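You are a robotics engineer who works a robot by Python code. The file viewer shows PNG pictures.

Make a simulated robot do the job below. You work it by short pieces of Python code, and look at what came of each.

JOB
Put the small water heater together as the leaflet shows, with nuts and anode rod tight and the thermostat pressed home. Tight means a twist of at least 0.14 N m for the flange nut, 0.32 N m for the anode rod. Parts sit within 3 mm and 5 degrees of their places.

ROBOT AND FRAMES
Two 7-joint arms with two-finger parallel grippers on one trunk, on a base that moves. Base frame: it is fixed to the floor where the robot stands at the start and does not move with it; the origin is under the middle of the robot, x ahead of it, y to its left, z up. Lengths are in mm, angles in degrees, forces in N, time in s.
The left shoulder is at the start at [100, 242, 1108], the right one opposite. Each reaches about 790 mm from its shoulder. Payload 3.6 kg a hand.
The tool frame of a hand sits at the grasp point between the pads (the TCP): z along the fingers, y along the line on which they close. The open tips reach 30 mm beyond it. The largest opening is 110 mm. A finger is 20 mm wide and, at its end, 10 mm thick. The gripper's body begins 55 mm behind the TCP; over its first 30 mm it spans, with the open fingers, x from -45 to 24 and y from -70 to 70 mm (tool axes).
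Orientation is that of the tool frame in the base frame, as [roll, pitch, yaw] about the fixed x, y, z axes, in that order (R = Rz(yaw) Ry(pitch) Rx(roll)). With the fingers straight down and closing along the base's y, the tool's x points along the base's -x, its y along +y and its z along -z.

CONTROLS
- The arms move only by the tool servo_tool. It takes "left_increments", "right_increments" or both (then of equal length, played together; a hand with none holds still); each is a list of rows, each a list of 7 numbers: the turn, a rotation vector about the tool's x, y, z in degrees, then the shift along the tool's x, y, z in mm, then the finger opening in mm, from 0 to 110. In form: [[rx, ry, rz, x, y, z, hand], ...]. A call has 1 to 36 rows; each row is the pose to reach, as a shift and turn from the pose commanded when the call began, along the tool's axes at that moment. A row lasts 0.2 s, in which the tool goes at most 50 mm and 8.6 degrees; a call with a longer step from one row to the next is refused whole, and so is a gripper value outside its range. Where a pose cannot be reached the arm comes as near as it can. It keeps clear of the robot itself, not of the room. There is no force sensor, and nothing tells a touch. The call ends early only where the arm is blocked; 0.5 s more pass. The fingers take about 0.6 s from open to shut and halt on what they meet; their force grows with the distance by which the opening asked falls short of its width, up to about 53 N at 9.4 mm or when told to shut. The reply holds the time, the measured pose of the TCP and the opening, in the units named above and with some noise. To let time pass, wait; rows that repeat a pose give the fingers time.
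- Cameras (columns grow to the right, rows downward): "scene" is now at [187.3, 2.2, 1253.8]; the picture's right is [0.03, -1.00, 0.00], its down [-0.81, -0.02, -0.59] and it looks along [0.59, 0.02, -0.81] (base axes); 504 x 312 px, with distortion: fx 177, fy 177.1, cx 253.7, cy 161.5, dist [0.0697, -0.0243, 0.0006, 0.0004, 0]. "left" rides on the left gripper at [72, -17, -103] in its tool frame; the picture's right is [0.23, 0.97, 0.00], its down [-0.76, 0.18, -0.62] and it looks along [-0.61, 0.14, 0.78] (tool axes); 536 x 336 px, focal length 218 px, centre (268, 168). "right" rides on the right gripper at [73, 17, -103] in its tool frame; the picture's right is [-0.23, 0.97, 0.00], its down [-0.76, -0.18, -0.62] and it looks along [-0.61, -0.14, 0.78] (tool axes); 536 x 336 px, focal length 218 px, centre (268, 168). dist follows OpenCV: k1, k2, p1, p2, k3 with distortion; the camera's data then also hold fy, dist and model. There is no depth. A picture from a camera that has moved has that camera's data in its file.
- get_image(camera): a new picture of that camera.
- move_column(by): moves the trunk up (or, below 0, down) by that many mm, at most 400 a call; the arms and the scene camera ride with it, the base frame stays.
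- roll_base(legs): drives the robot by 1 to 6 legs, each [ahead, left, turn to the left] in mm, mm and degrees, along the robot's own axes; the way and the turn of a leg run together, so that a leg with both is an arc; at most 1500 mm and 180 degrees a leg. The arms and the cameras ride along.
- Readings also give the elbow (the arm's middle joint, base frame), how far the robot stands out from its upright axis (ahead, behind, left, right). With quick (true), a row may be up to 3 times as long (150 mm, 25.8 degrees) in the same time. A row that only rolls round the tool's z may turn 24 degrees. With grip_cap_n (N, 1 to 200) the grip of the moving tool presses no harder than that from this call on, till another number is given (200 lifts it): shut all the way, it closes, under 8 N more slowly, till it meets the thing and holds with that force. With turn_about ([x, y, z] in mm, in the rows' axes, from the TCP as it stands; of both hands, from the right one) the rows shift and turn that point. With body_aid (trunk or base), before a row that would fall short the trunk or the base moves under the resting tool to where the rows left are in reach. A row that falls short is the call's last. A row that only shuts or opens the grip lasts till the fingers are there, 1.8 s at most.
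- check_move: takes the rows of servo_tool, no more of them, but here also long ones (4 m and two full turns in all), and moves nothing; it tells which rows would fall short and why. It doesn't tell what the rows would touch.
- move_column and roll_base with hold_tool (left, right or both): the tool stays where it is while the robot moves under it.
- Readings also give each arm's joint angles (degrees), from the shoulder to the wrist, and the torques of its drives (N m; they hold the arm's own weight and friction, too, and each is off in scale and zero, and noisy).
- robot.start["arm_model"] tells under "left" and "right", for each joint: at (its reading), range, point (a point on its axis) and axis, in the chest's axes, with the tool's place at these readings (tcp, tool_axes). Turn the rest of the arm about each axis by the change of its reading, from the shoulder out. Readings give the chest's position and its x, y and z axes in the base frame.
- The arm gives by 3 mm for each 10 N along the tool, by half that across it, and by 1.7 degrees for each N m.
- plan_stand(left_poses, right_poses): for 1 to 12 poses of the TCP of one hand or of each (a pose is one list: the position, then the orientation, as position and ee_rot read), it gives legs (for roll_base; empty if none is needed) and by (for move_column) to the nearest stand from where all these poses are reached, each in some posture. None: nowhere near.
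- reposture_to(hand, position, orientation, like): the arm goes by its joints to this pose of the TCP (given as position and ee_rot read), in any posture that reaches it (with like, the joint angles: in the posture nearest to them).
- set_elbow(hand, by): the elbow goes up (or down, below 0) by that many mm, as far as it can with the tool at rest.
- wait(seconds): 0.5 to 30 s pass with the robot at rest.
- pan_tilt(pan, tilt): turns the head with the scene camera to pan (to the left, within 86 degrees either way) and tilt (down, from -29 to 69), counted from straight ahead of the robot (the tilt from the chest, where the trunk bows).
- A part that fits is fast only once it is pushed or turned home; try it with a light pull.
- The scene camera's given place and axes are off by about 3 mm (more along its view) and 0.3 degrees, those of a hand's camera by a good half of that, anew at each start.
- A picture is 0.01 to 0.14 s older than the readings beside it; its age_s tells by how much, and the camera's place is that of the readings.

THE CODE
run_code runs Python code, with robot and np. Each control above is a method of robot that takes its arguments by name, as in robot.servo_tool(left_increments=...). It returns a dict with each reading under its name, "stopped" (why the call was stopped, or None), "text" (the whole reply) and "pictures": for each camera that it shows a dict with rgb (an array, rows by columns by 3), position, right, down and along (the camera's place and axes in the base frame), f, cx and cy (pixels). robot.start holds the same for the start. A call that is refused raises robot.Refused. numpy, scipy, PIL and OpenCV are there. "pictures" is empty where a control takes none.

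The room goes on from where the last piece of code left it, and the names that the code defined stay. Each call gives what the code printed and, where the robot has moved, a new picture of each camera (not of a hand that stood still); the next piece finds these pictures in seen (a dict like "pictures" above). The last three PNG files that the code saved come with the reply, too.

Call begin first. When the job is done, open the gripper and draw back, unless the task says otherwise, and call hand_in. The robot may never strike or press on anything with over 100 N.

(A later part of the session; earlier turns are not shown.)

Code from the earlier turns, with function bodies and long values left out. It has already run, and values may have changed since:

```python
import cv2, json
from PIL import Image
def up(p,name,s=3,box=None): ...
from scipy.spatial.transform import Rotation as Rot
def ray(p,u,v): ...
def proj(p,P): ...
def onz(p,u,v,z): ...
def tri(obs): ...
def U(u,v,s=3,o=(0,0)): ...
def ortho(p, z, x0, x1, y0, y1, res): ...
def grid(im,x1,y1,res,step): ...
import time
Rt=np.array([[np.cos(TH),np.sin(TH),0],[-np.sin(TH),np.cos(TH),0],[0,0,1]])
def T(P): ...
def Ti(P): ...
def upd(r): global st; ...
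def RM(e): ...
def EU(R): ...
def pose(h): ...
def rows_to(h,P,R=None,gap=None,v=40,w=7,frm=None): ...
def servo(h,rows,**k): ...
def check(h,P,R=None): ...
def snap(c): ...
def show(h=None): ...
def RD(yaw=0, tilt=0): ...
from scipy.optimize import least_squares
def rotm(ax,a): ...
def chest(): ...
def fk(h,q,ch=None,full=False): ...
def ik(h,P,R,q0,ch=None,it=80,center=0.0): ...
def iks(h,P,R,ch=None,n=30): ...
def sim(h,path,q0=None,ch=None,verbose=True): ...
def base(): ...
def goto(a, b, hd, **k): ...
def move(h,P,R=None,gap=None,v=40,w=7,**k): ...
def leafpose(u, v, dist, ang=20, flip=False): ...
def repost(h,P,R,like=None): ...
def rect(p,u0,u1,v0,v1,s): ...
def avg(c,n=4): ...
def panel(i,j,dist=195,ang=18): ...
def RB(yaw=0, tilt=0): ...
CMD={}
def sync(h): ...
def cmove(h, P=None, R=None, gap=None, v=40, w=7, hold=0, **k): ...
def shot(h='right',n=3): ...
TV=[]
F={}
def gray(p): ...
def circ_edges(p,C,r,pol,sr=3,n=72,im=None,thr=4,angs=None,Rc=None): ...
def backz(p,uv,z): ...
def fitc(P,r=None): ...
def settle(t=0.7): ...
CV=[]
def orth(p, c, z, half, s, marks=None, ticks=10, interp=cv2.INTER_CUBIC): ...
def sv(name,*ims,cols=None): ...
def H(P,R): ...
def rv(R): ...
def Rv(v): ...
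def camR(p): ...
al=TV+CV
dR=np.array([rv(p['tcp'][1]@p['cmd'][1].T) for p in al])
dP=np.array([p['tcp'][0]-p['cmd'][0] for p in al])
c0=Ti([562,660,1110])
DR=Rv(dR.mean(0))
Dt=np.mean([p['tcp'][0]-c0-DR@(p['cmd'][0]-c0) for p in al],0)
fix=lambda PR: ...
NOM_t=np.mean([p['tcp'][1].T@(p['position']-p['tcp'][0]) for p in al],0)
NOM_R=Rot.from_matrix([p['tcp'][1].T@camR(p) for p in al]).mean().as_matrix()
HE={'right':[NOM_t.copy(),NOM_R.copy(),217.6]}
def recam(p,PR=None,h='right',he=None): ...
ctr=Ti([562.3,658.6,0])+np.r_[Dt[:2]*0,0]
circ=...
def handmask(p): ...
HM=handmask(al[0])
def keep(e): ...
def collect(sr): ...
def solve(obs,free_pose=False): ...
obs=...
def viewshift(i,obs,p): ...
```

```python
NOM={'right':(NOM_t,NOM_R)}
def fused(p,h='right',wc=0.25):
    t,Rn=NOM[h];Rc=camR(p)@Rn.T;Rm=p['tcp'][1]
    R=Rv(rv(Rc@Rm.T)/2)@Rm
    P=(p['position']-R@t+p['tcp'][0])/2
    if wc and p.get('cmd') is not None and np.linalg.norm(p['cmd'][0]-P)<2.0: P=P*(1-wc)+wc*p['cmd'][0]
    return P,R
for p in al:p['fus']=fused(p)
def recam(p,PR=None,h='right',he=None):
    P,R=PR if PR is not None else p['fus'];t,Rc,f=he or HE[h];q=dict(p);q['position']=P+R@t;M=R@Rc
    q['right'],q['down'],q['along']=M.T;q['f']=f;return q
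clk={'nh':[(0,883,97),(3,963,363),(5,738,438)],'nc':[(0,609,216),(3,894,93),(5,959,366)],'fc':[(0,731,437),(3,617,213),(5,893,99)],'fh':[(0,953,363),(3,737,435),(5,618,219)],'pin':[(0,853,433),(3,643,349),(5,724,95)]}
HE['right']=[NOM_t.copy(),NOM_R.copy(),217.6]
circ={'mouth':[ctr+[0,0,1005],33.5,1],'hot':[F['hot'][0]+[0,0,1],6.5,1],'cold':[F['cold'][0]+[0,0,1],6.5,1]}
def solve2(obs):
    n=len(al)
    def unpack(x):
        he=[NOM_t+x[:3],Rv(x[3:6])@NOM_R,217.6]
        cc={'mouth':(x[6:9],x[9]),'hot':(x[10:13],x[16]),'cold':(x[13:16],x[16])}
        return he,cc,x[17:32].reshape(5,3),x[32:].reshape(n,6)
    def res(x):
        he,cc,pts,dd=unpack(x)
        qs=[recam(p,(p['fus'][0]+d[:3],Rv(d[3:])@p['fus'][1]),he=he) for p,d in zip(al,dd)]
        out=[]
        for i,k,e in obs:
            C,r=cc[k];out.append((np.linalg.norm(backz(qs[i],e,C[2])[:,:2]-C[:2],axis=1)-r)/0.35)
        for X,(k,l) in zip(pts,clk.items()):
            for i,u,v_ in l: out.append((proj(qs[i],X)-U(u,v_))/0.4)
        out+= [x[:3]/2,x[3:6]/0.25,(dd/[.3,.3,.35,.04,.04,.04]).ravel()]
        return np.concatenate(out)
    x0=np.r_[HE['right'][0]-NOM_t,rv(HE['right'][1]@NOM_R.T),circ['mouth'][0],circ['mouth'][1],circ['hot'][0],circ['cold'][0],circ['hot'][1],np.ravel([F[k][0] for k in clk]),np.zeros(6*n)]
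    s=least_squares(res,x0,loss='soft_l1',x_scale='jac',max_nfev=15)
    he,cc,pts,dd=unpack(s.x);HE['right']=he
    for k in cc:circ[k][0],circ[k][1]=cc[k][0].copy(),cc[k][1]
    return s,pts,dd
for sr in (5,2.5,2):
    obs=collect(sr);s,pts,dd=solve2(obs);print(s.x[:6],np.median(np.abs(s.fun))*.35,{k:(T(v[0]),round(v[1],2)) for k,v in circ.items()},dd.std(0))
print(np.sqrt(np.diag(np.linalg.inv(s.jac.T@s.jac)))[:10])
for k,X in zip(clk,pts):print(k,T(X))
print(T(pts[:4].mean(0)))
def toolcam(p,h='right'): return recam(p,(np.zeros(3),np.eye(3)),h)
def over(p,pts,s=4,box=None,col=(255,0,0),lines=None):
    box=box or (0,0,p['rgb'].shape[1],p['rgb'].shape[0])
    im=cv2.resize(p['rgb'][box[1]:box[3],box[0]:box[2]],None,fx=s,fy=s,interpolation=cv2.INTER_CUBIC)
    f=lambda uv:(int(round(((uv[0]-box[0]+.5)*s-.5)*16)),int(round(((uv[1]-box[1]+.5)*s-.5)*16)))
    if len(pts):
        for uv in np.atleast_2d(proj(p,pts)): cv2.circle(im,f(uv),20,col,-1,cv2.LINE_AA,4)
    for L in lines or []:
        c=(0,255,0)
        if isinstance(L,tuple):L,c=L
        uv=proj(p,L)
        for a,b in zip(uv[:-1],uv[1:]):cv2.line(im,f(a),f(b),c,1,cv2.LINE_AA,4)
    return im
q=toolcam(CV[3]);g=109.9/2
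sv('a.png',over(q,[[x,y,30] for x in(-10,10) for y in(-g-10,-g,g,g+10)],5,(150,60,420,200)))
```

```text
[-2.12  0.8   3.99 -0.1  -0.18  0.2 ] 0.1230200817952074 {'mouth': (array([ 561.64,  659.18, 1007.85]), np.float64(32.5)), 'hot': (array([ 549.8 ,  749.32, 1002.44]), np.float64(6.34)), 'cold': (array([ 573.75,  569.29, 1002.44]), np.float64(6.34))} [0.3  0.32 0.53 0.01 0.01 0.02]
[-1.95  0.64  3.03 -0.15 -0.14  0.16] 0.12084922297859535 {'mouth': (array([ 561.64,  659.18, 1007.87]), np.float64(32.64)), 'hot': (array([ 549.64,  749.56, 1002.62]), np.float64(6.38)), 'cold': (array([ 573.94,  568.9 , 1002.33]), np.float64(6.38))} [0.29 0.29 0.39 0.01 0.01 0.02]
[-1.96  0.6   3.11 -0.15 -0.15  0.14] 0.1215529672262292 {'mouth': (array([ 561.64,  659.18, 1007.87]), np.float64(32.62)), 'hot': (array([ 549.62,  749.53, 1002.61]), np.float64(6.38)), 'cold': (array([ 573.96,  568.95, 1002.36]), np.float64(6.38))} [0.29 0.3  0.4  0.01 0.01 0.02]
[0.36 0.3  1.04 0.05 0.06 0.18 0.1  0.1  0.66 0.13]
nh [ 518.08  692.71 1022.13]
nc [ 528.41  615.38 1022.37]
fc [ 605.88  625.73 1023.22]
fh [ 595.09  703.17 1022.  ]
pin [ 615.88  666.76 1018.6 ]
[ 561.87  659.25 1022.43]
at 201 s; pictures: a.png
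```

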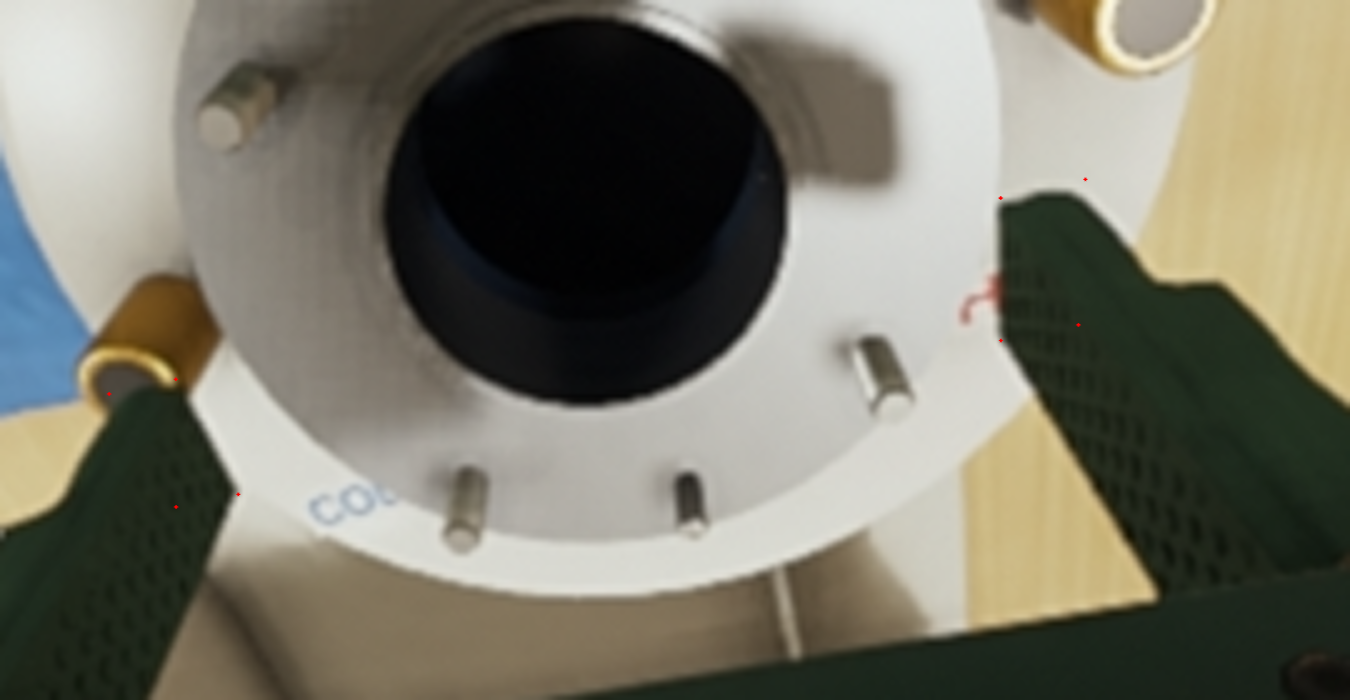

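```python
TANK0=dict(ctr=T(circ['mouth'][0]),hot=T(circ['hot'][0]),cold=T(circ['cold'][0]),**{k:T(X) for k,X in zip(clk,pts)})
def look(h='right',n=3,gain=0.5,t=0.5):
    settle(t);p=shot(h,n);p['fus']=fused(p,h,0.25 if gain else 0)
    if gain:
        P,R=CMD[h];Pf,Rf=fused(p,h,0)
        CMD[h]=(P+gain*(Pf-P),Rv(gain*rv(Rf@R.T))@R)
    return recam(p,h=h)
def resync(h='right'):
    sync(h);return look(h,1,gain=0.6)
def B(a,b,z): return Ti([a,b,z])
cmove('right',B(480,520,1180),RB(0))
goto(50,160,0);resync()
cmove('right',B(570,-30,1130),RB(0));p=look();PV=[p];up(p,'a.png',3);show()
```

```text
base bench [ 45.03 158.82] 0.10000000000000142
left [507.1, 242.3, 1288.4] [179.9, -0.1, 70.7] gap 110.0 q [140.6, 41.6, -107.9, 106.9, 163.8, -115.4, 2.8] elb [402.3, 508.7, 1440.0]
right [548.4, -154.5, 1127.9] [-179.9, -0.1, 167.3] gap 109.9 q [101.7, 35.0, -90.7, 86.8, 133.5, -114.7, 89.9] elb [307.9, -312.4, 1298.3]
base [79.1, 145.1, -12.7] out [575.0, 278.0, 499.0, 463.0] chest [113.4, 137.2, 1268.4] trav [-382.0, 382.0] t 208.4
at 208 s; pictures: scene, right, left, a.png
```

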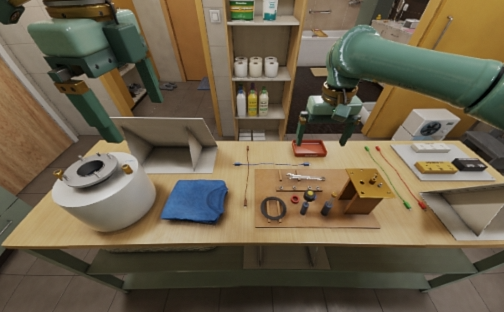

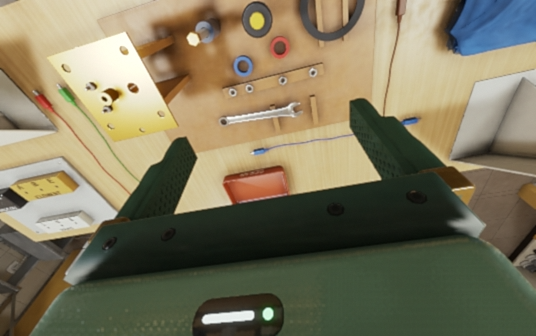

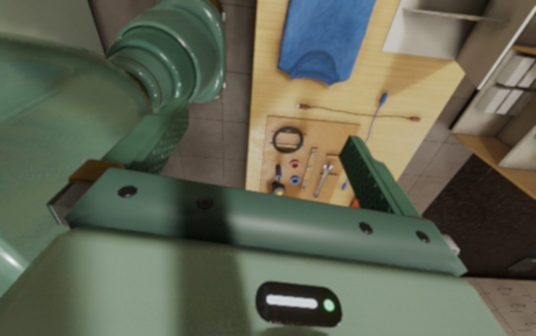

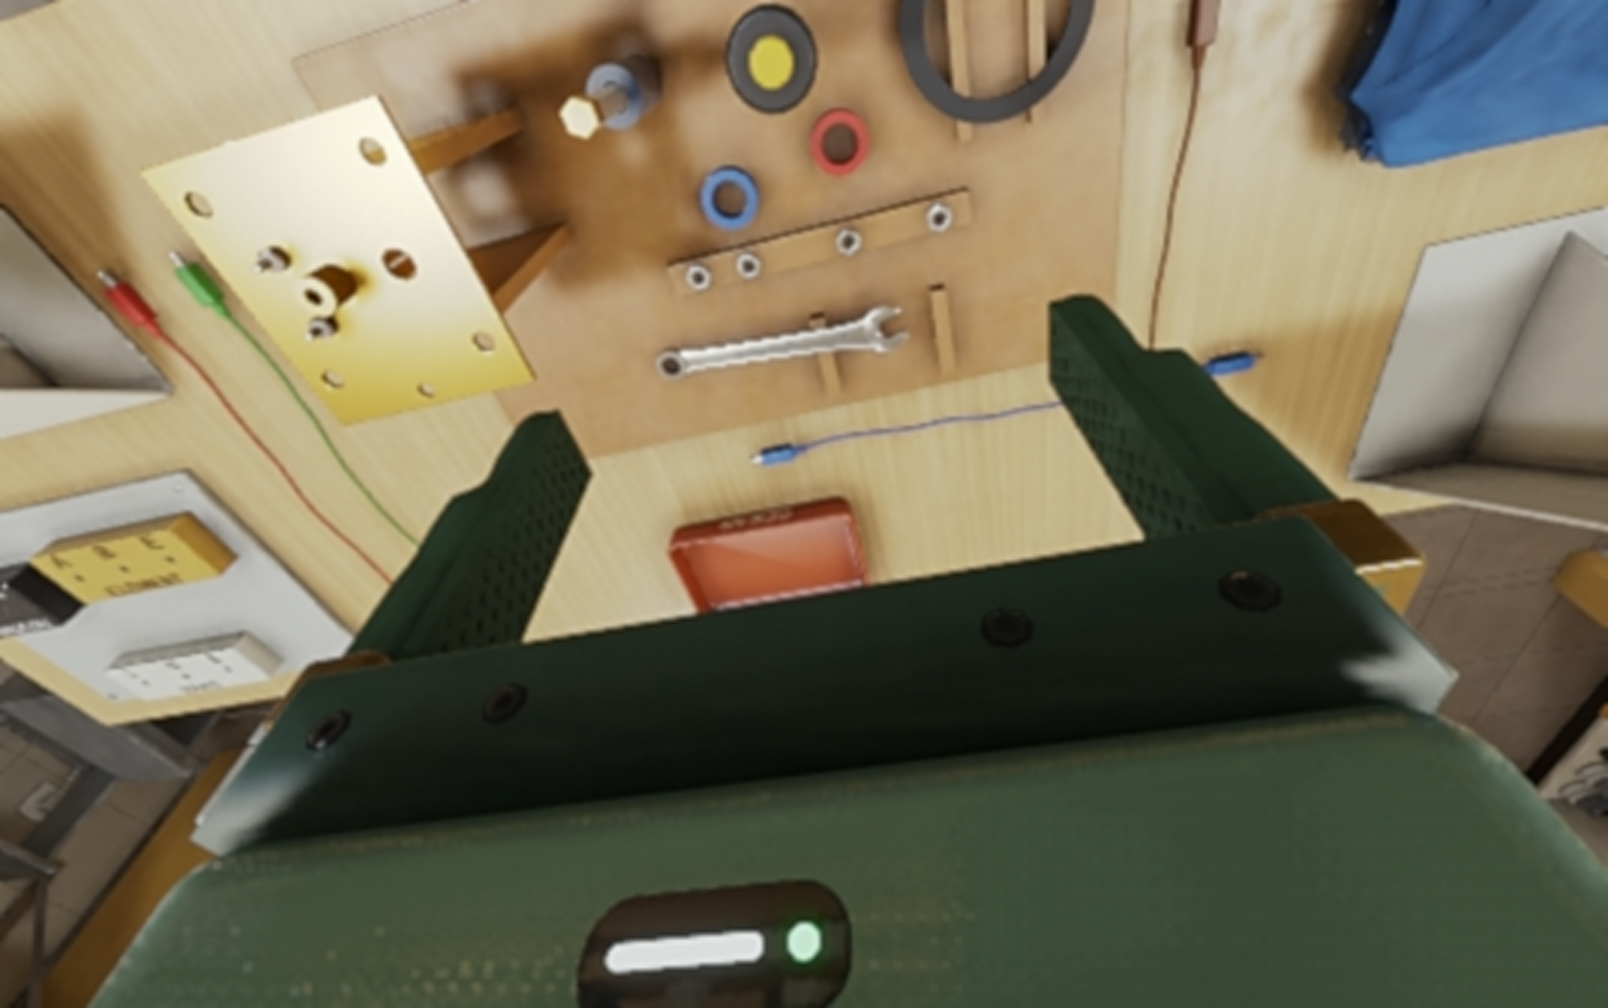

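```python
cmove('right',B(560,20,1030),RB(0));p=look();PV.append(p);up(p,'a.png',3)
cmove('right',B(560,20,1030),RB(180));p=look();PV.append(p);up(p,'b.png',3)
cmove('right',B(540,-20,1030),RB(270));p=look();PV.append(p);up(p,'c.png',3)
```

```text
at 219 s; pictures: scene, right, a.png, b.png, c.png
```

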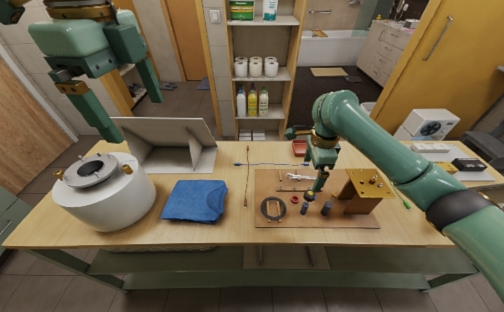

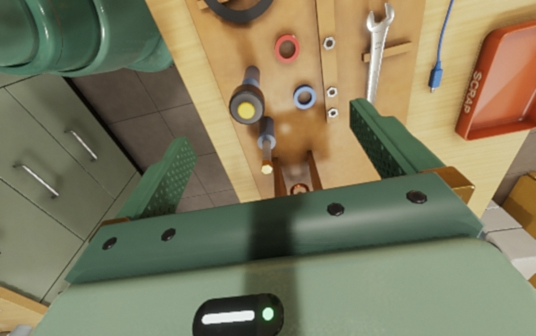

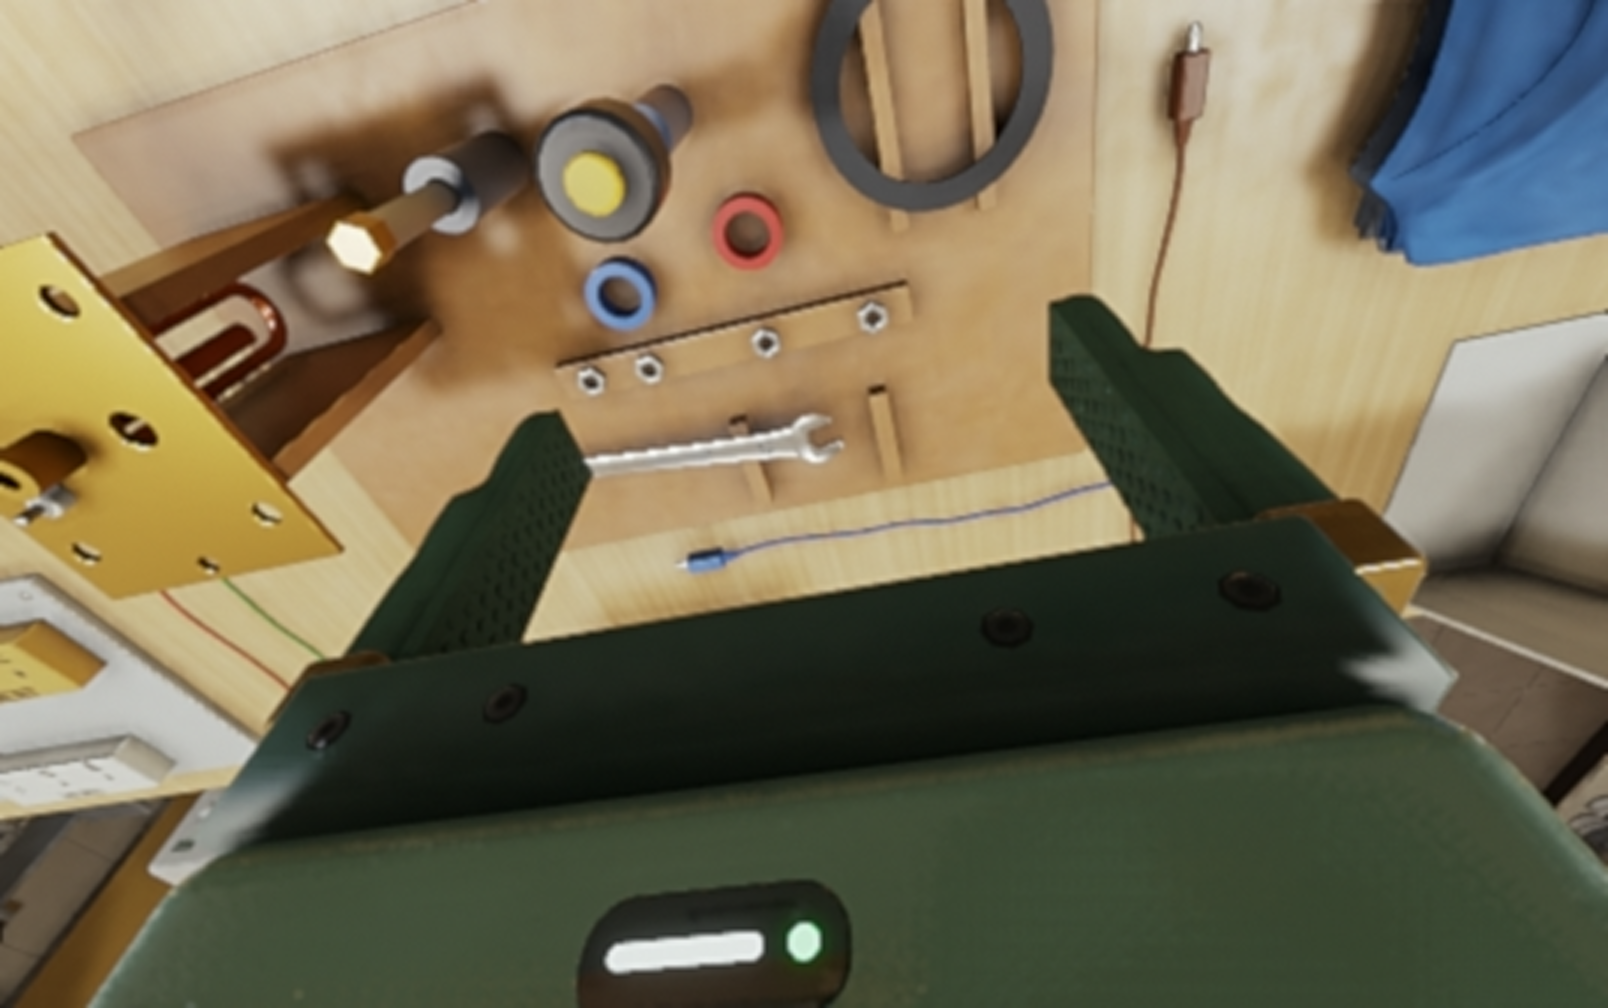

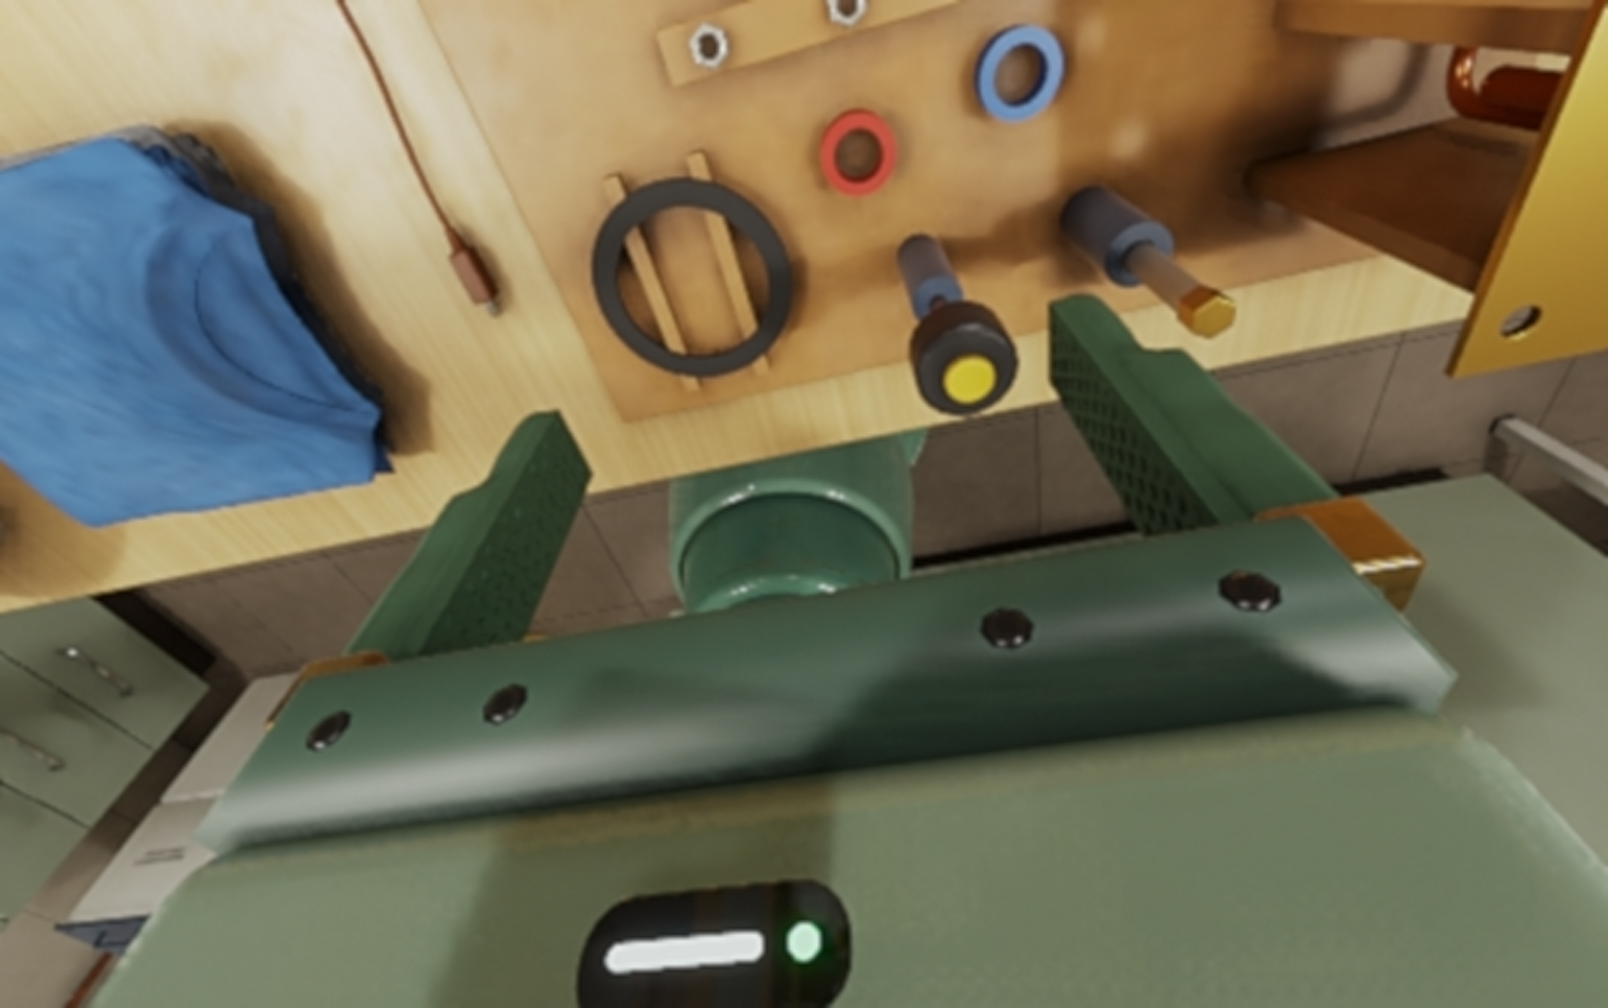

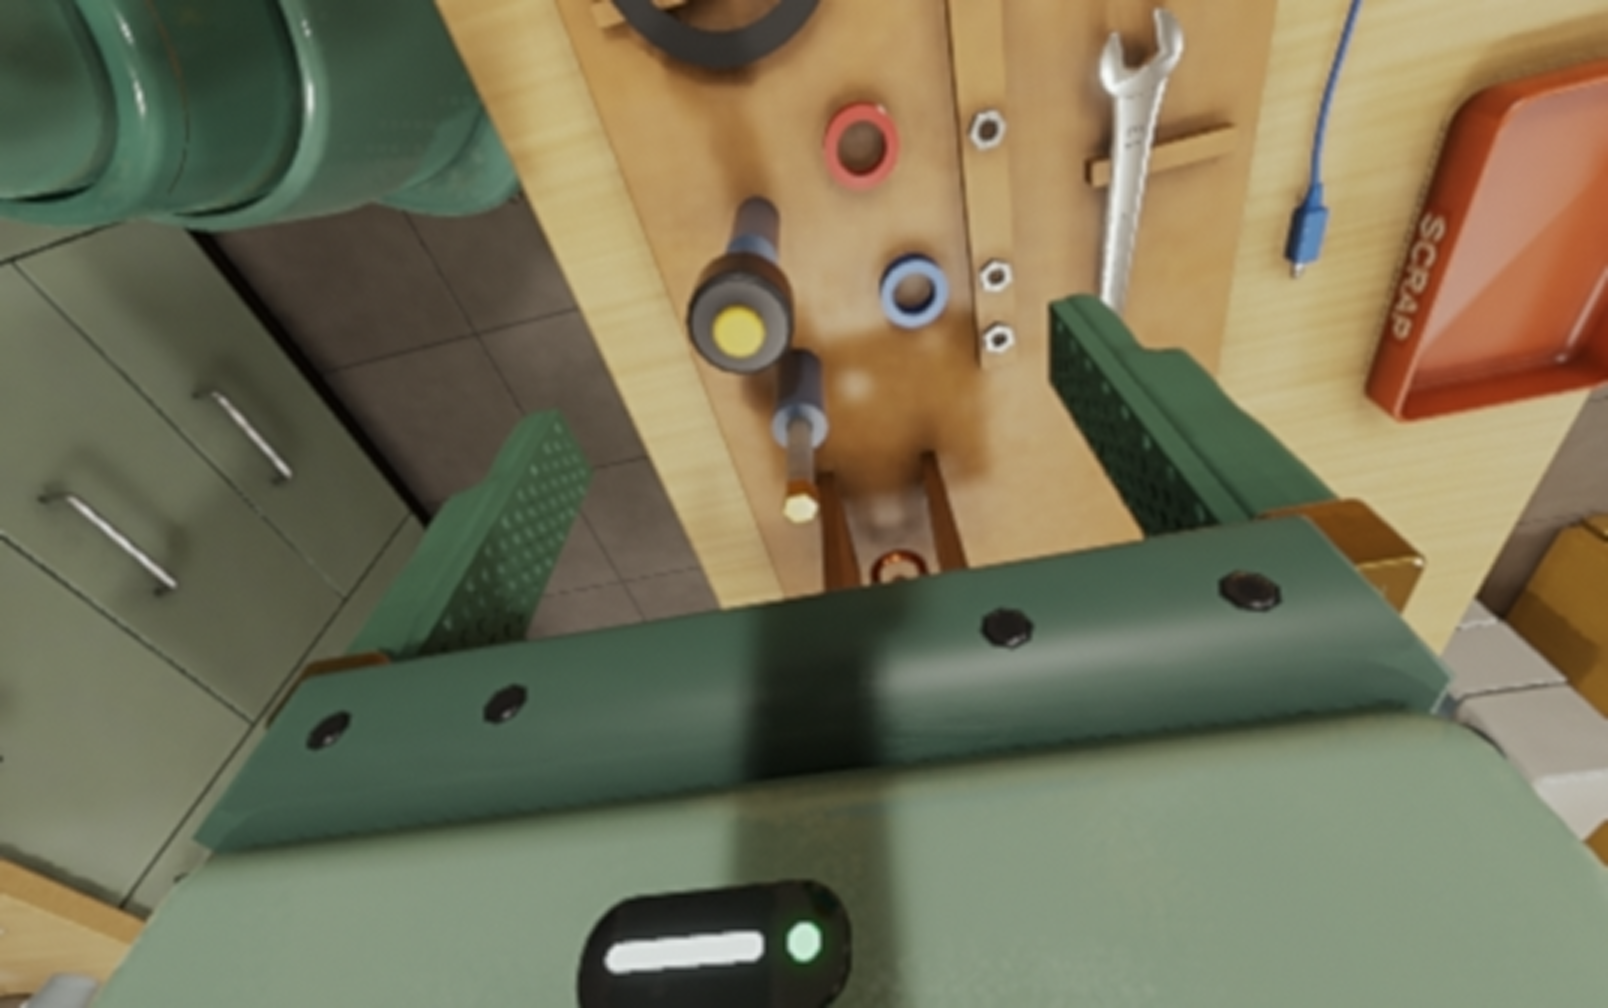

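```python
np.set_printoptions(precision=1)
def tr(views,l,s=3):
    X,r=tri([(views[i],*U(u,v_,s)) for i,u,v_ in l]);return T(X),r
D={'red':[(0,839,144),(1,747,234),(2,858,156),(3,861,149)],'blue':[(0,728,200),(1,618,297),(2,1022,76),(3,913,295)],
'n1':[(0,939,217),(1,872,318),(2,709,47)],'n2':[(0,848,241),(1,765,343),(3,987,130)],'n3':[(0,748,265),(1,648,369),(3,996,276)],'n4':[(0,698,277),(1,590,381),(3,998,339)],
'th':[(0,769,64),(1,593,187),(2,970,380),(3,737,333)],'an':[(0,578,118),(1,352,246),(2,1212,315),(3,800,507)],
'plate_nh':[(0,376,96),(1,50,235),(2,1454,375)],'h_nh':[(0,372,151),(1,59,301),(2,1521,322)],'h_fh':[(0,484,342),(1,266,514)],'h_an':[(0,399,264),(1,133,429)],'h_pin':[(0,425,389),(1,208,565)],'h_fc':[(0,332,379),(1,86,553)],
'el':[(1,278,310),(2,1450,85),(3,900,553)],'anh':[(0,614,97),(1,440,195),(2,1138,255),(3,800,425)],'rail':[(1,896,231),(2,696,153)],'board':[(1,73,135),(0,292,62)],'strip':[(1,905,285),(0,968,189),(2,672,83)]}
PT={}
for k,l in D.items():
    X,r=tr(PV,l);PT[k]=X;print(k,X,r)
sv('a.png',orth(PV[1],(600,10),828,110,4,ticks=20),orth(PV[2],(560,30),828,110,4,ticks=20))
```

```text
red [570.2  -7.5 823.1] [[0.6, -0.5], [-0.1, 0.1], [0.8, -0.2], [0.3, -0.1]]
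blue [583.5 -75.6 823.4] [[0.6, -0.6], [-0.0, -0.2], [0.8, -0.4], [0.6, 0.3]]
n1 [620.6  41.4 826.6] [[0.4, -0.0], [0.2, -0.0], [0.8, -0.1]]
n2 [622.4 -13.3 823.4] [[0.2, -0.2], [0.0, -0.2], [0.5, 0.3]]
n3 [622.9 -76.1 822.2] [[0.1, -0.1], [0.1, -0.2], [0.3, 0.3]]
n4 [ 622.4 -108.3  822.6] [[0.1, -0.3], [-0.1, -0.1], [0.5, 0.1]]
th [518.6 -28.3 936.6] [[1.3, -0.7], [-0.5, -0.8], [1.0, -0.1], [1.1, 0.2]]
an [ 519.  -108.4  927.4] [[0.9, -0.7], [0.4, -0.4], [1.8, -0.3], [0.4, 0.2]]
plate_nh [ 494.8 -170.   950. ] [[0.9, -0.2], [-1.8, -0.3], [0.6, -0.6]]
h_nh [ 509.9 -181.8  951.4] [[0.8, -0.4], [-0.8, -0.2], [1.4, -0.6]]
h_fh [ 590.4 -183.3  949.6] [[0.1, 0.1], [-0.1, -0.1]]
h_an [ 550.5 -200.3  948.7] [[0.0, 0.0], [-0.1, -0.0]]
h_pin [ 606.3 -223.2  949.6] [[0.4, 0.4], [-0.6, -0.4]]
h_fc [ 591.3 -263.6  949.1] [[0.2, 0.2], [-0.3, -0.2]]
el [ 549.6 -221.3  844.8] [[-0.2, 1.5], [-1.7, -1.6], [-1.7, 0.6]]
anh [ 519.  -107.9  866.9] [[0.6, -0.5], [0.6, -0.3], [0.9, -0.4], [0.1, 0.6]]
rail [586.   59.7 818.3] [[0.7, 0.1], [0.8, 0.0]]
board [ 467.4 -291.6  799.5] [[0.3, 0.3], [-0.2, -0.3]]
strip [612.1  60.5 817. ] [[0.7, -0.1], [0.3, 0.1], [1.3, -0.0]]
at 219 s; pictures: a.png
```

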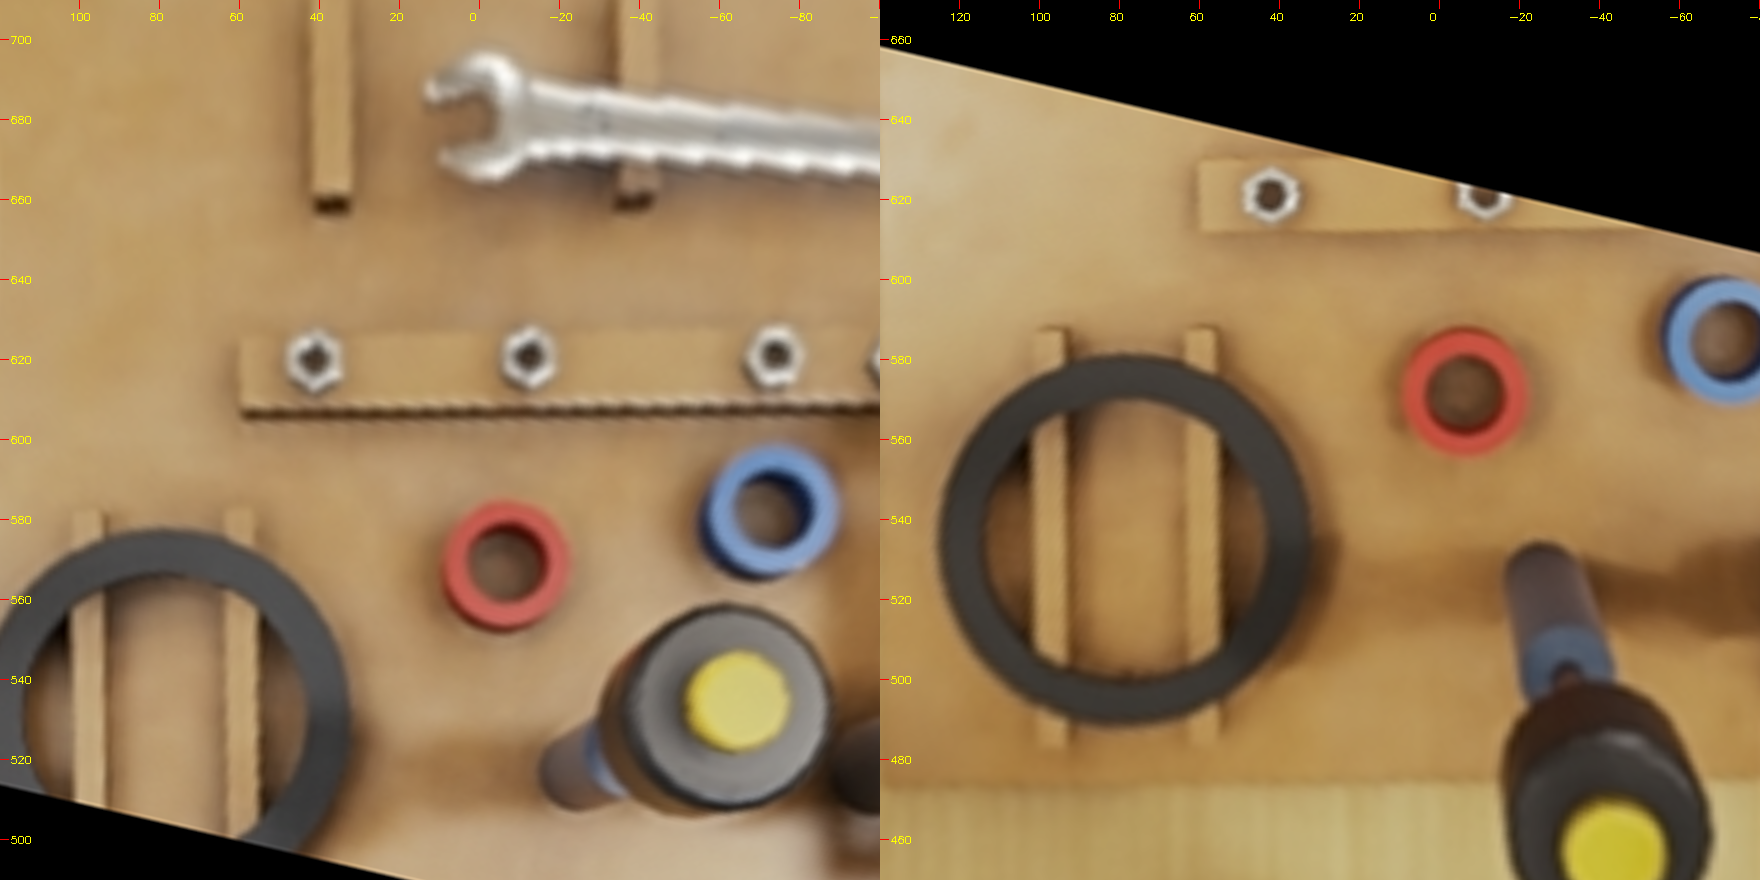

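```python
sift=cv2.SIFT_create(contrastThreshold=0.015)
def feats(p,mask):
    # rectify to a down-looking virtual camera
    f=330.;N=1300
    Kv=np.array([[f,0,N/2],[0,f,N/2],[0,0,1]]);Rv_=np.array([[0,-1,0],[-1,0,0],[0,0,-1.]]).T
    K=np.array([[p['f'],0,p['cx']],[0,p['f'],p['cy']],[0,0,1]])
    Hm=Kv@Rv_.T@camR(p)@np.linalg.inv(K)
    g=cv2.cvtColor(p['rgb'],cv2.COLOR_RGB2GRAY)
    w=cv2.warpPerspective(g,Hm,(N,N),flags=cv2.INTER_CUBIC)
    m=(1-mask).astype(np.uint8);m[:3]=0;m[:,:3]=0;m[:,-3:]=0
    m=cv2.erode(cv2.warpPerspective(m,Hm,(N,N),flags=cv2.INTER_NEAREST),np.ones((9,9),np.uint8))
    kp,de=sift.detectAndCompute(w,m)
    pts=np.array([k.pt for k in kp])-0.25;sz=np.array([k.size for k in kp]);an=np.array([k.angle for k in kp])
    uv=cv2.perspectiveTransform(pts[None],np.linalg.inv(Hm))[0]
    ok=sz<14
    return uv[ok],de[ok],an[ok]
def rays(p,uv):
    d=np.outer((uv[:,0]-p['cx'])/p['f'],p['right'])+np.outer((uv[:,1]-p['cy'])/p['f'],p['down'])+p['along']
    return d/np.linalg.norm(d,axis=1)[:,None]
VW=[recam(p) for p in al]+PV
grp=[0]*len(al)+[1]*len(PV)
FE=[feats(p,HM) for p in VW];print([len(f[0]) for f in FE])
bf=cv2.BFMatcher()
MT=[]
for i in range(len(VW)):
    for j in range(i+1,len(VW)):
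        if grp[i]!=grp[j]:continue
        b=VW[j]['position']-VW[i]['position']
        if np.linalg.norm(b)<20:continue
        ms=[m for m,n_ in bf.knnMatch(FE[i][1],FE[j][1],k=2) if m.distance<0.7*n_.distance]
        if not ms:continue
        a=np.array([m.queryIdx for m in ms]);c=np.array([m.trainIdx for m in ms])
        d1=rays(VW[i],FE[i][0][a]);d2=rays(VW[j],FE[j][0][c])
        n1=np.cross(b,d1);n1/=np.linalg.norm(n1,axis=1)[:,None]
        e=(n1*d2).sum(1)*218;da=(FE[i][2][a]-FE[j][2][c]+180)%360-180
        ok=(abs(e)<3)&(abs(da)<25)
        if ok.sum()>2:MT.append((i,j,FE[i][0][a[ok]],FE[j][0][c[ok]]))
print(len(MT),sum(len(m[2]) for m in MT))
```

```text
[400, 313, 377, 329, 322, 444, 546, 254, 272, 430, 307, 369, 604, 414, 468, 431, 464, 402, 478, 371, 411, 789, 651, 419, 510]
181 2988
at 219 s; pictures: none, as the robot has not moved
```

```python
ALLV=al+PV
def solve3(MT,obs,ff=False):
    n=len(ALLV)
    def unpack(x):
        he=[NOM_t+x[:3],Rv(x[3:6])@NOM_R,217.6+x[32]]
        cc={'mouth':(x[6:9],x[9]),'hot':(x[10:13],x[16]),'cold':(x[13:16],x[16])}
        return he,cc,x[17:32].reshape(5,3),x[33:].reshape(n,6)
    def res(x):
        he,cc,pts,dd=unpack(x)
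        qs=[recam(p,(p['fus'][0]+d[:3],Rv(d[3:])@p['fus'][1]),he=he) for p,d in zip(ALLV,dd)]
        out=[]
        for i,j,u1,u2 in MT:
            b=qs[j]['position']-qs[i]['position'];b/=np.linalg.norm(b);d1=rays(qs[i],u1);d2=rays(qs[j],u2)
            n1=np.cross(b,d1);n2=np.cross(b,d2)
            out.append((n1*d2).sum(1)/np.sqrt((n1**2).sum(1)+(n2**2).sum(1))*218/0.4)
        for i,k,e in obs:
            C,r=cc[k];out.append((np.linalg.norm(backz(qs[i],e,C[2])[:,:2]-C[:2],axis=1)-r)/0.8)
        for X,(k,l) in zip(pts,clk.items()):
            for i,u,v_ in l: out.append((proj(qs[i],X)-U(u,v_))/0.4)
        r=np.concatenate(out);r=np.sign(r)*np.sqrt(np.log1p(r*r))
        return np.r_[r,x[:3]/2,x[3:6]/0.25,x[32]/(1.5 if ff else .01),(dd/[.35,.35,.35,.05,.05,.05]).ravel()]
    x0=np.r_[HE['right'][0]-NOM_t,rv(HE['right'][1]@NOM_R.T),circ['mouth'][0],circ['mouth'][1],circ['hot'][0],circ['cold'][0],circ['hot'][1],np.ravel([Ti(TANK0[k]) for k in clk]),0,np.zeros(6*n)]
    s=least_squares(res,x0,x_scale='jac',max_nfev=12)
    return s,unpack(s.x)
np.set_printoptions(precision=2)
t0=time.time()
for ff in (False,True):
    s,(he,cc,pts,dd)=solve3(MT,obs,ff)
    print(s.x[:6],s.x[32],s.cost,{k:(T(v[0]),round(v[1],2)) for k,v in cc.items()},dd.std(0),time.time()-t0)
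    print('sd',np.sqrt(np.diag(np.linalg.inv(s.jac.T@s.jac)))[[0,1,2,3,4,5,8,9,32]])
    print([T(X) for X in pts],np.linalg.norm(pts[:4]-np.roll(pts[:4],1,0),axis=1))
    if not ff: sol0=(he,cc,pts,dd)
```

```text
[-0.94  1.02  0.3  -0.13 -0.16  0.16] 0.00020621258078465352 598.603391816179 {'mouth': (array([ 561.63,  659.18, 1007.73]), np.float64(33.09)), 'hot': (array([ 549.47,  750.82, 1002.41]), np.float64(6.46)), 'cold': (array([ 574.11,  567.7 , 1002.17]), np.float64(6.46))} [0.22 0.25 0.2  0.03 0.02 0.03] 102.88462686538696
sd [0.23 0.14 0.72 0.02 0.03 0.08 0.54 0.08 0.01]
[array([ 517.25,  693.16, 1023.01]), array([ 527.85,  614.8 , 1022.26]), array([ 606.59,  625.18, 1024.06]), array([ 595.52,  703.8 , 1022.04]), array([ 616.68,  666.86, 1018.62])] [79.   79.08 79.44 79.43]
[-0.88  1.04  0.2  -0.13 -0.14  0.17] 0.19988451994430775 598.3974356322016 {'mouth': (array([ 561.63,  659.18, 1007.71]), np.float64(33.08)), 'hot': (array([ 549.48,  750.8 , 1002.39]), np.float64(6.46)), 'cold': (array([ 574.1 ,  567.72, 1002.15]), np.float64(6.46))} [0.22 0.25 0.2  0.03 0.02 0.03] 212.47240042686462
sd [0.24 0.14 0.73 0.02 0.03 0.08 0.55 0.08 0.29]
[array([ 517.25,  693.16, 1022.99]), array([ 527.85,  614.8 , 1022.23]), array([ 606.59,  625.18, 1024.03]), array([ 595.52,  703.79, 1022.02]), array([ 616.67,  666.85, 1018.59])] [79.   79.08 79.44 79.41]
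at 219 s; pictures: none, as the robot has not moved
```

```python
np.set_printoptions(precision=1)
he,cc,pts,dd=sol0;HE['right']=[he[0],he[1],217.6]
for p,d in zip(ALLV,dd):p['fus']=(p['fus'][0]+d[:3],Rv(d[3:])@p['fus'][1])
PV=[recam(p) for p in PV]
TANK0=dict(ctr=T(cc['mouth'][0]),hot=T(cc['hot'][0]),cold=T(cc['cold'][0]),**{k:T(X) for k,X in zip(clk,pts)})
for k,l in D.items():
    X,r=tr(PV,l);PT[k]=X;print(k,X,r)
q=toolcam(CV[3]);g=109.9/2
sv('a.png',over(q,[[x,y,30] for x in(-10,10) for y in(-g-10,-g,g,g+10)],5,(150,60,420,200)))
z=PT['red'][2]
sv('b.png',*[orth(p,PT['red'][:2],z,25,8,[(*PT['red'][:2],15.5),(*PT['red'][:2],10)]) for p in PV],*[orth(p,PT['blue'][:2],z,25,8,[(*PT['blue'][:2],15.5),(*PT['blue'][:2],10)]) for p in PV],cols=4)
```

```text
red [570.3  -7.6 821.5] [[0.3, -0.2], [-0.0, 0.1], [0.4, -0.2], [0.1, -0.0]]
blue [583.8 -76.5 822.2] [[0.3, -0.3], [0.1, -0.2], [0.2, -0.2], [0.3, 0.4]]
n1 [621.4  41.9 824.8] [[0.1, 0.2], [0.2, -0.2], [0.5, 0.1]]
n2 [622.9 -13.1 822.7] [[0.0, 0.1], [0.2, -0.1], [0.0, 0.3]]
n3 [623.2 -76.4 822. ] [[-0.0, 0.1], [0.3, -0.1], [-0.1, 0.3]]
n4 [ 622.6 -108.9  822.6] [[-0.0, -0.1], [0.2, -0.0], [0.1, 0.1]]
th [518.1 -28.6 936.7] [[0.7, -0.3], [-0.3, -0.6], [0.4, -0.0], [0.7, 0.3]]
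an [ 518.5 -109.6  927.7] [[0.3, -0.3], [0.7, -0.2], [1.0, -0.1], [0.1, 0.2]]
plate_nh [ 493.9 -171.6  950.7] [[0.2, 0.1], [-1.3, -0.1], [-0.6, -0.3]]
h_nh [ 509.2 -183.5  952.1] [[0.2, -0.0], [-0.3, -0.1], [0.1, -0.1]]
h_fh [ 589.4 -182.9  952.3] [[0.0, 0.0], [-0.0, -0.0]]
h_an [ 549.5 -200.   951.4] [[-0.0, -0.0], [0.0, 0.0]]
h_pin [ 605.3 -222.9  952.3] [[0.4, 0.3], [-0.5, -0.4]]
h_fc [ 590.2 -263.3  951.8] [[0.1, 0.1], [-0.2, -0.1]]
el [ 549.5 -224.9  843.3] [[-0.3, 1.6], [-1.9, -1.8], [-1.9, 0.7]]
anh [ 518.5 -109.1  866.4] [[0.1, -0.1], [0.9, -0.1], [0.3, -0.3], [-0.1, 0.6]]
rail [586.3  60.3 816.3] [[0.6, 0.0], [0.6, 0.0]]
board [ 466.3 -291.1  802.2] [[0.4, 0.4], [-0.2, -0.4]]
strip [612.7  61.3 815. ] [[0.7, -0.2], [0.0, 0.3], [1.0, 0.1]]
at 219 s; pictures: a.png, b.png
```

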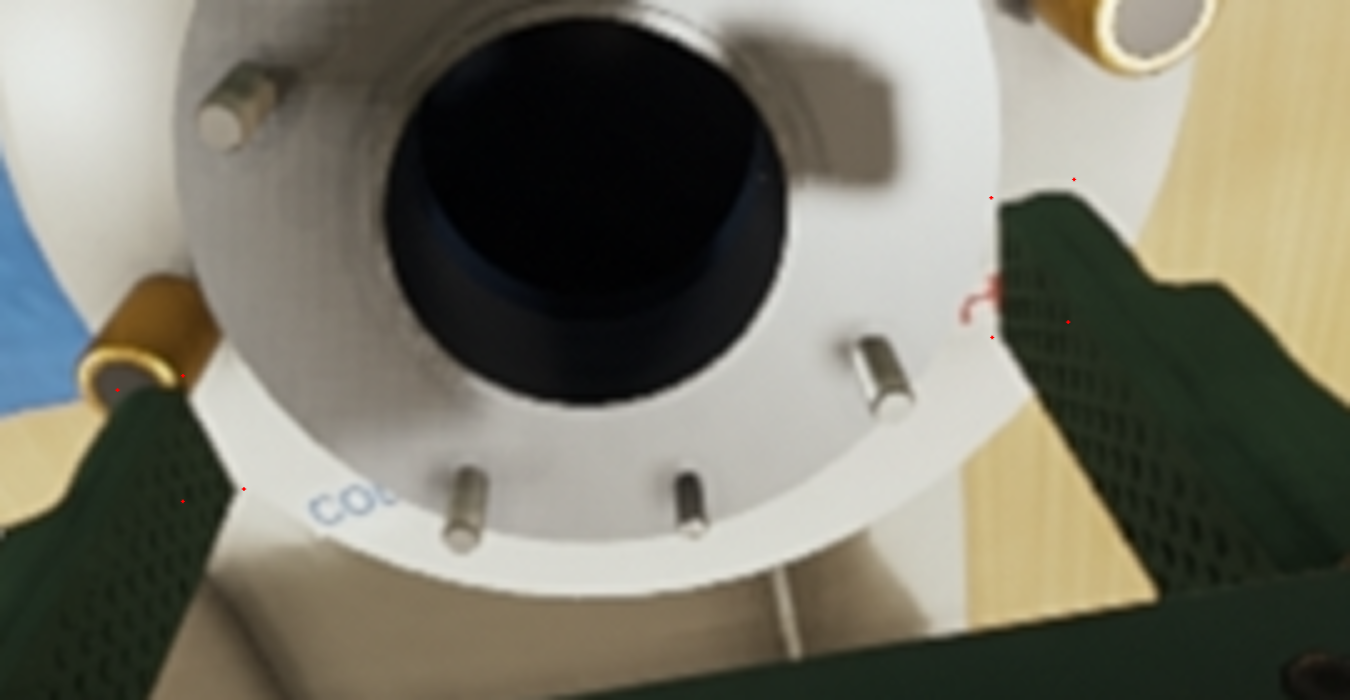

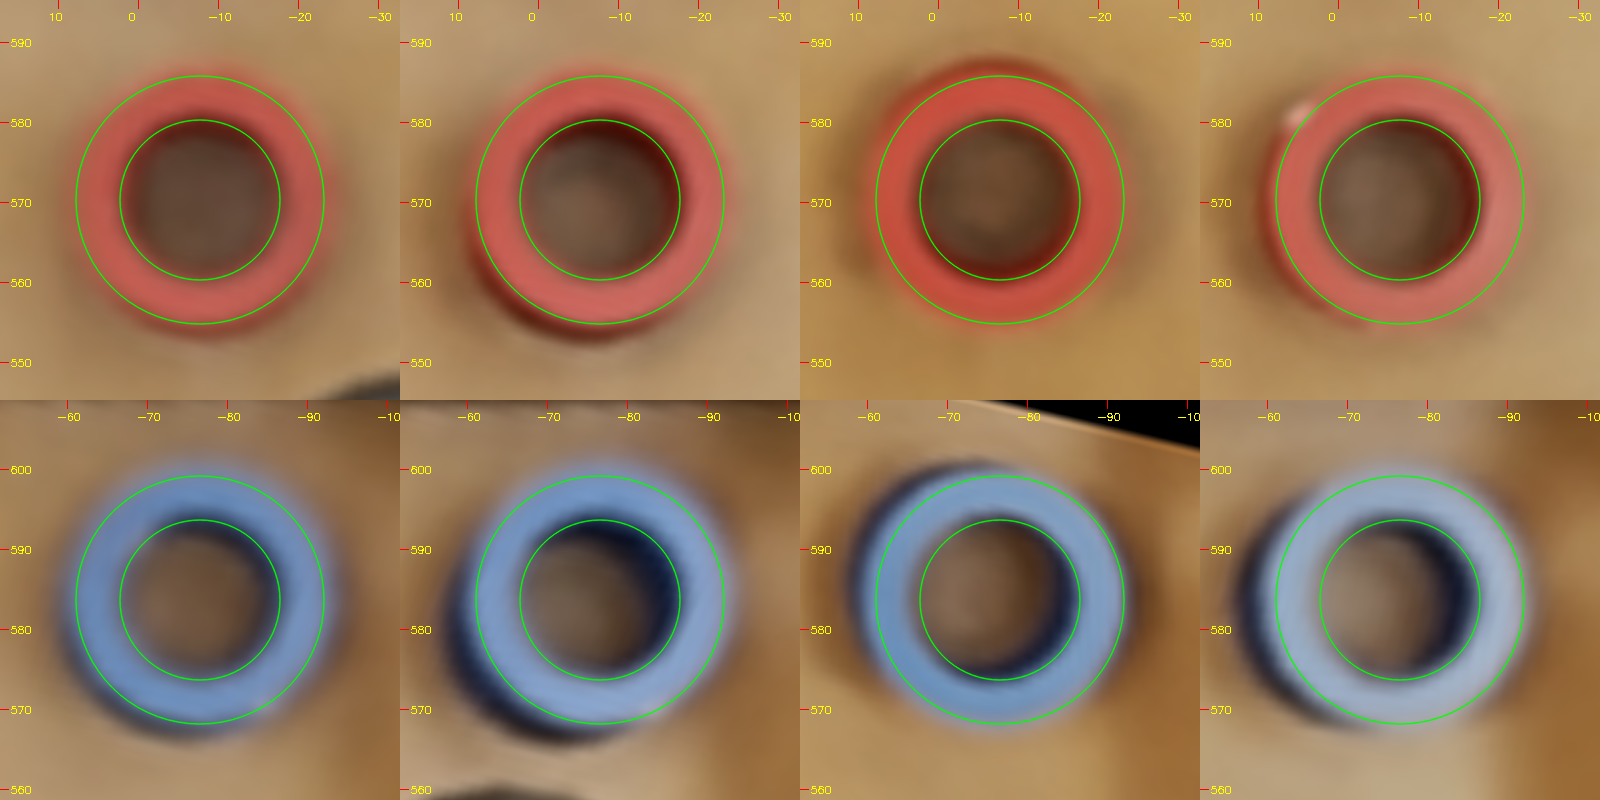

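```python
cmove('right',B(520,20,1150),RB(180))
cmove('right',B(440,100,1240),RB(90));settle()
upd(robot.pan_tilt(pan=-10,tilt=0))
def handview(name):
    s=snap('scene');P,R=pose('right')
    L=[]
    for z in (30,0,-55,-85,-115,-145):
        L.append([P+R@[x,0,z] for x in (-60,100)])
    for x in (-45,0,24,73):L.append([P+R@[x,0,z] for z in (30,-160)])
    L2=[]
    for z in (30,0,-55,-85,-115,-145):
        L2.append([P+R@[0,y,z] for y in (-90,90)])
    for y in (-70,0,70):L2.append([P+R@[0,y,z] for z in (30,-160)])
    return s,L,L2
s1,L,L2=handview('');sv('a.png',over(s1,[],4,(130,20,400,260),lines=L))
cmove('right',B(440,100,1240),RB(180));settle()
s2,L,L2=handview('');sv('b.png',over(s2,[],4,(130,20,400,260),lines=L2));show('right')
```

```text
right [449.7, -0.7, 1238.8] [179.9, 0.1, -12.8] gap 109.9 q [110.4, 22.3, -77.9, 103.3, 156.1, -130.6, -47.7] elb [338.7, -254.8, 1353.5]
base [79.1, 145.1, -12.7] out [491.0, 278.0, 499.0, 395.0] chest [113.3, 137.0, 1268.2] trav [-382.0, 382.0] t 231.3
at 231 s; pictures: scene, right, a.png, b.png
```

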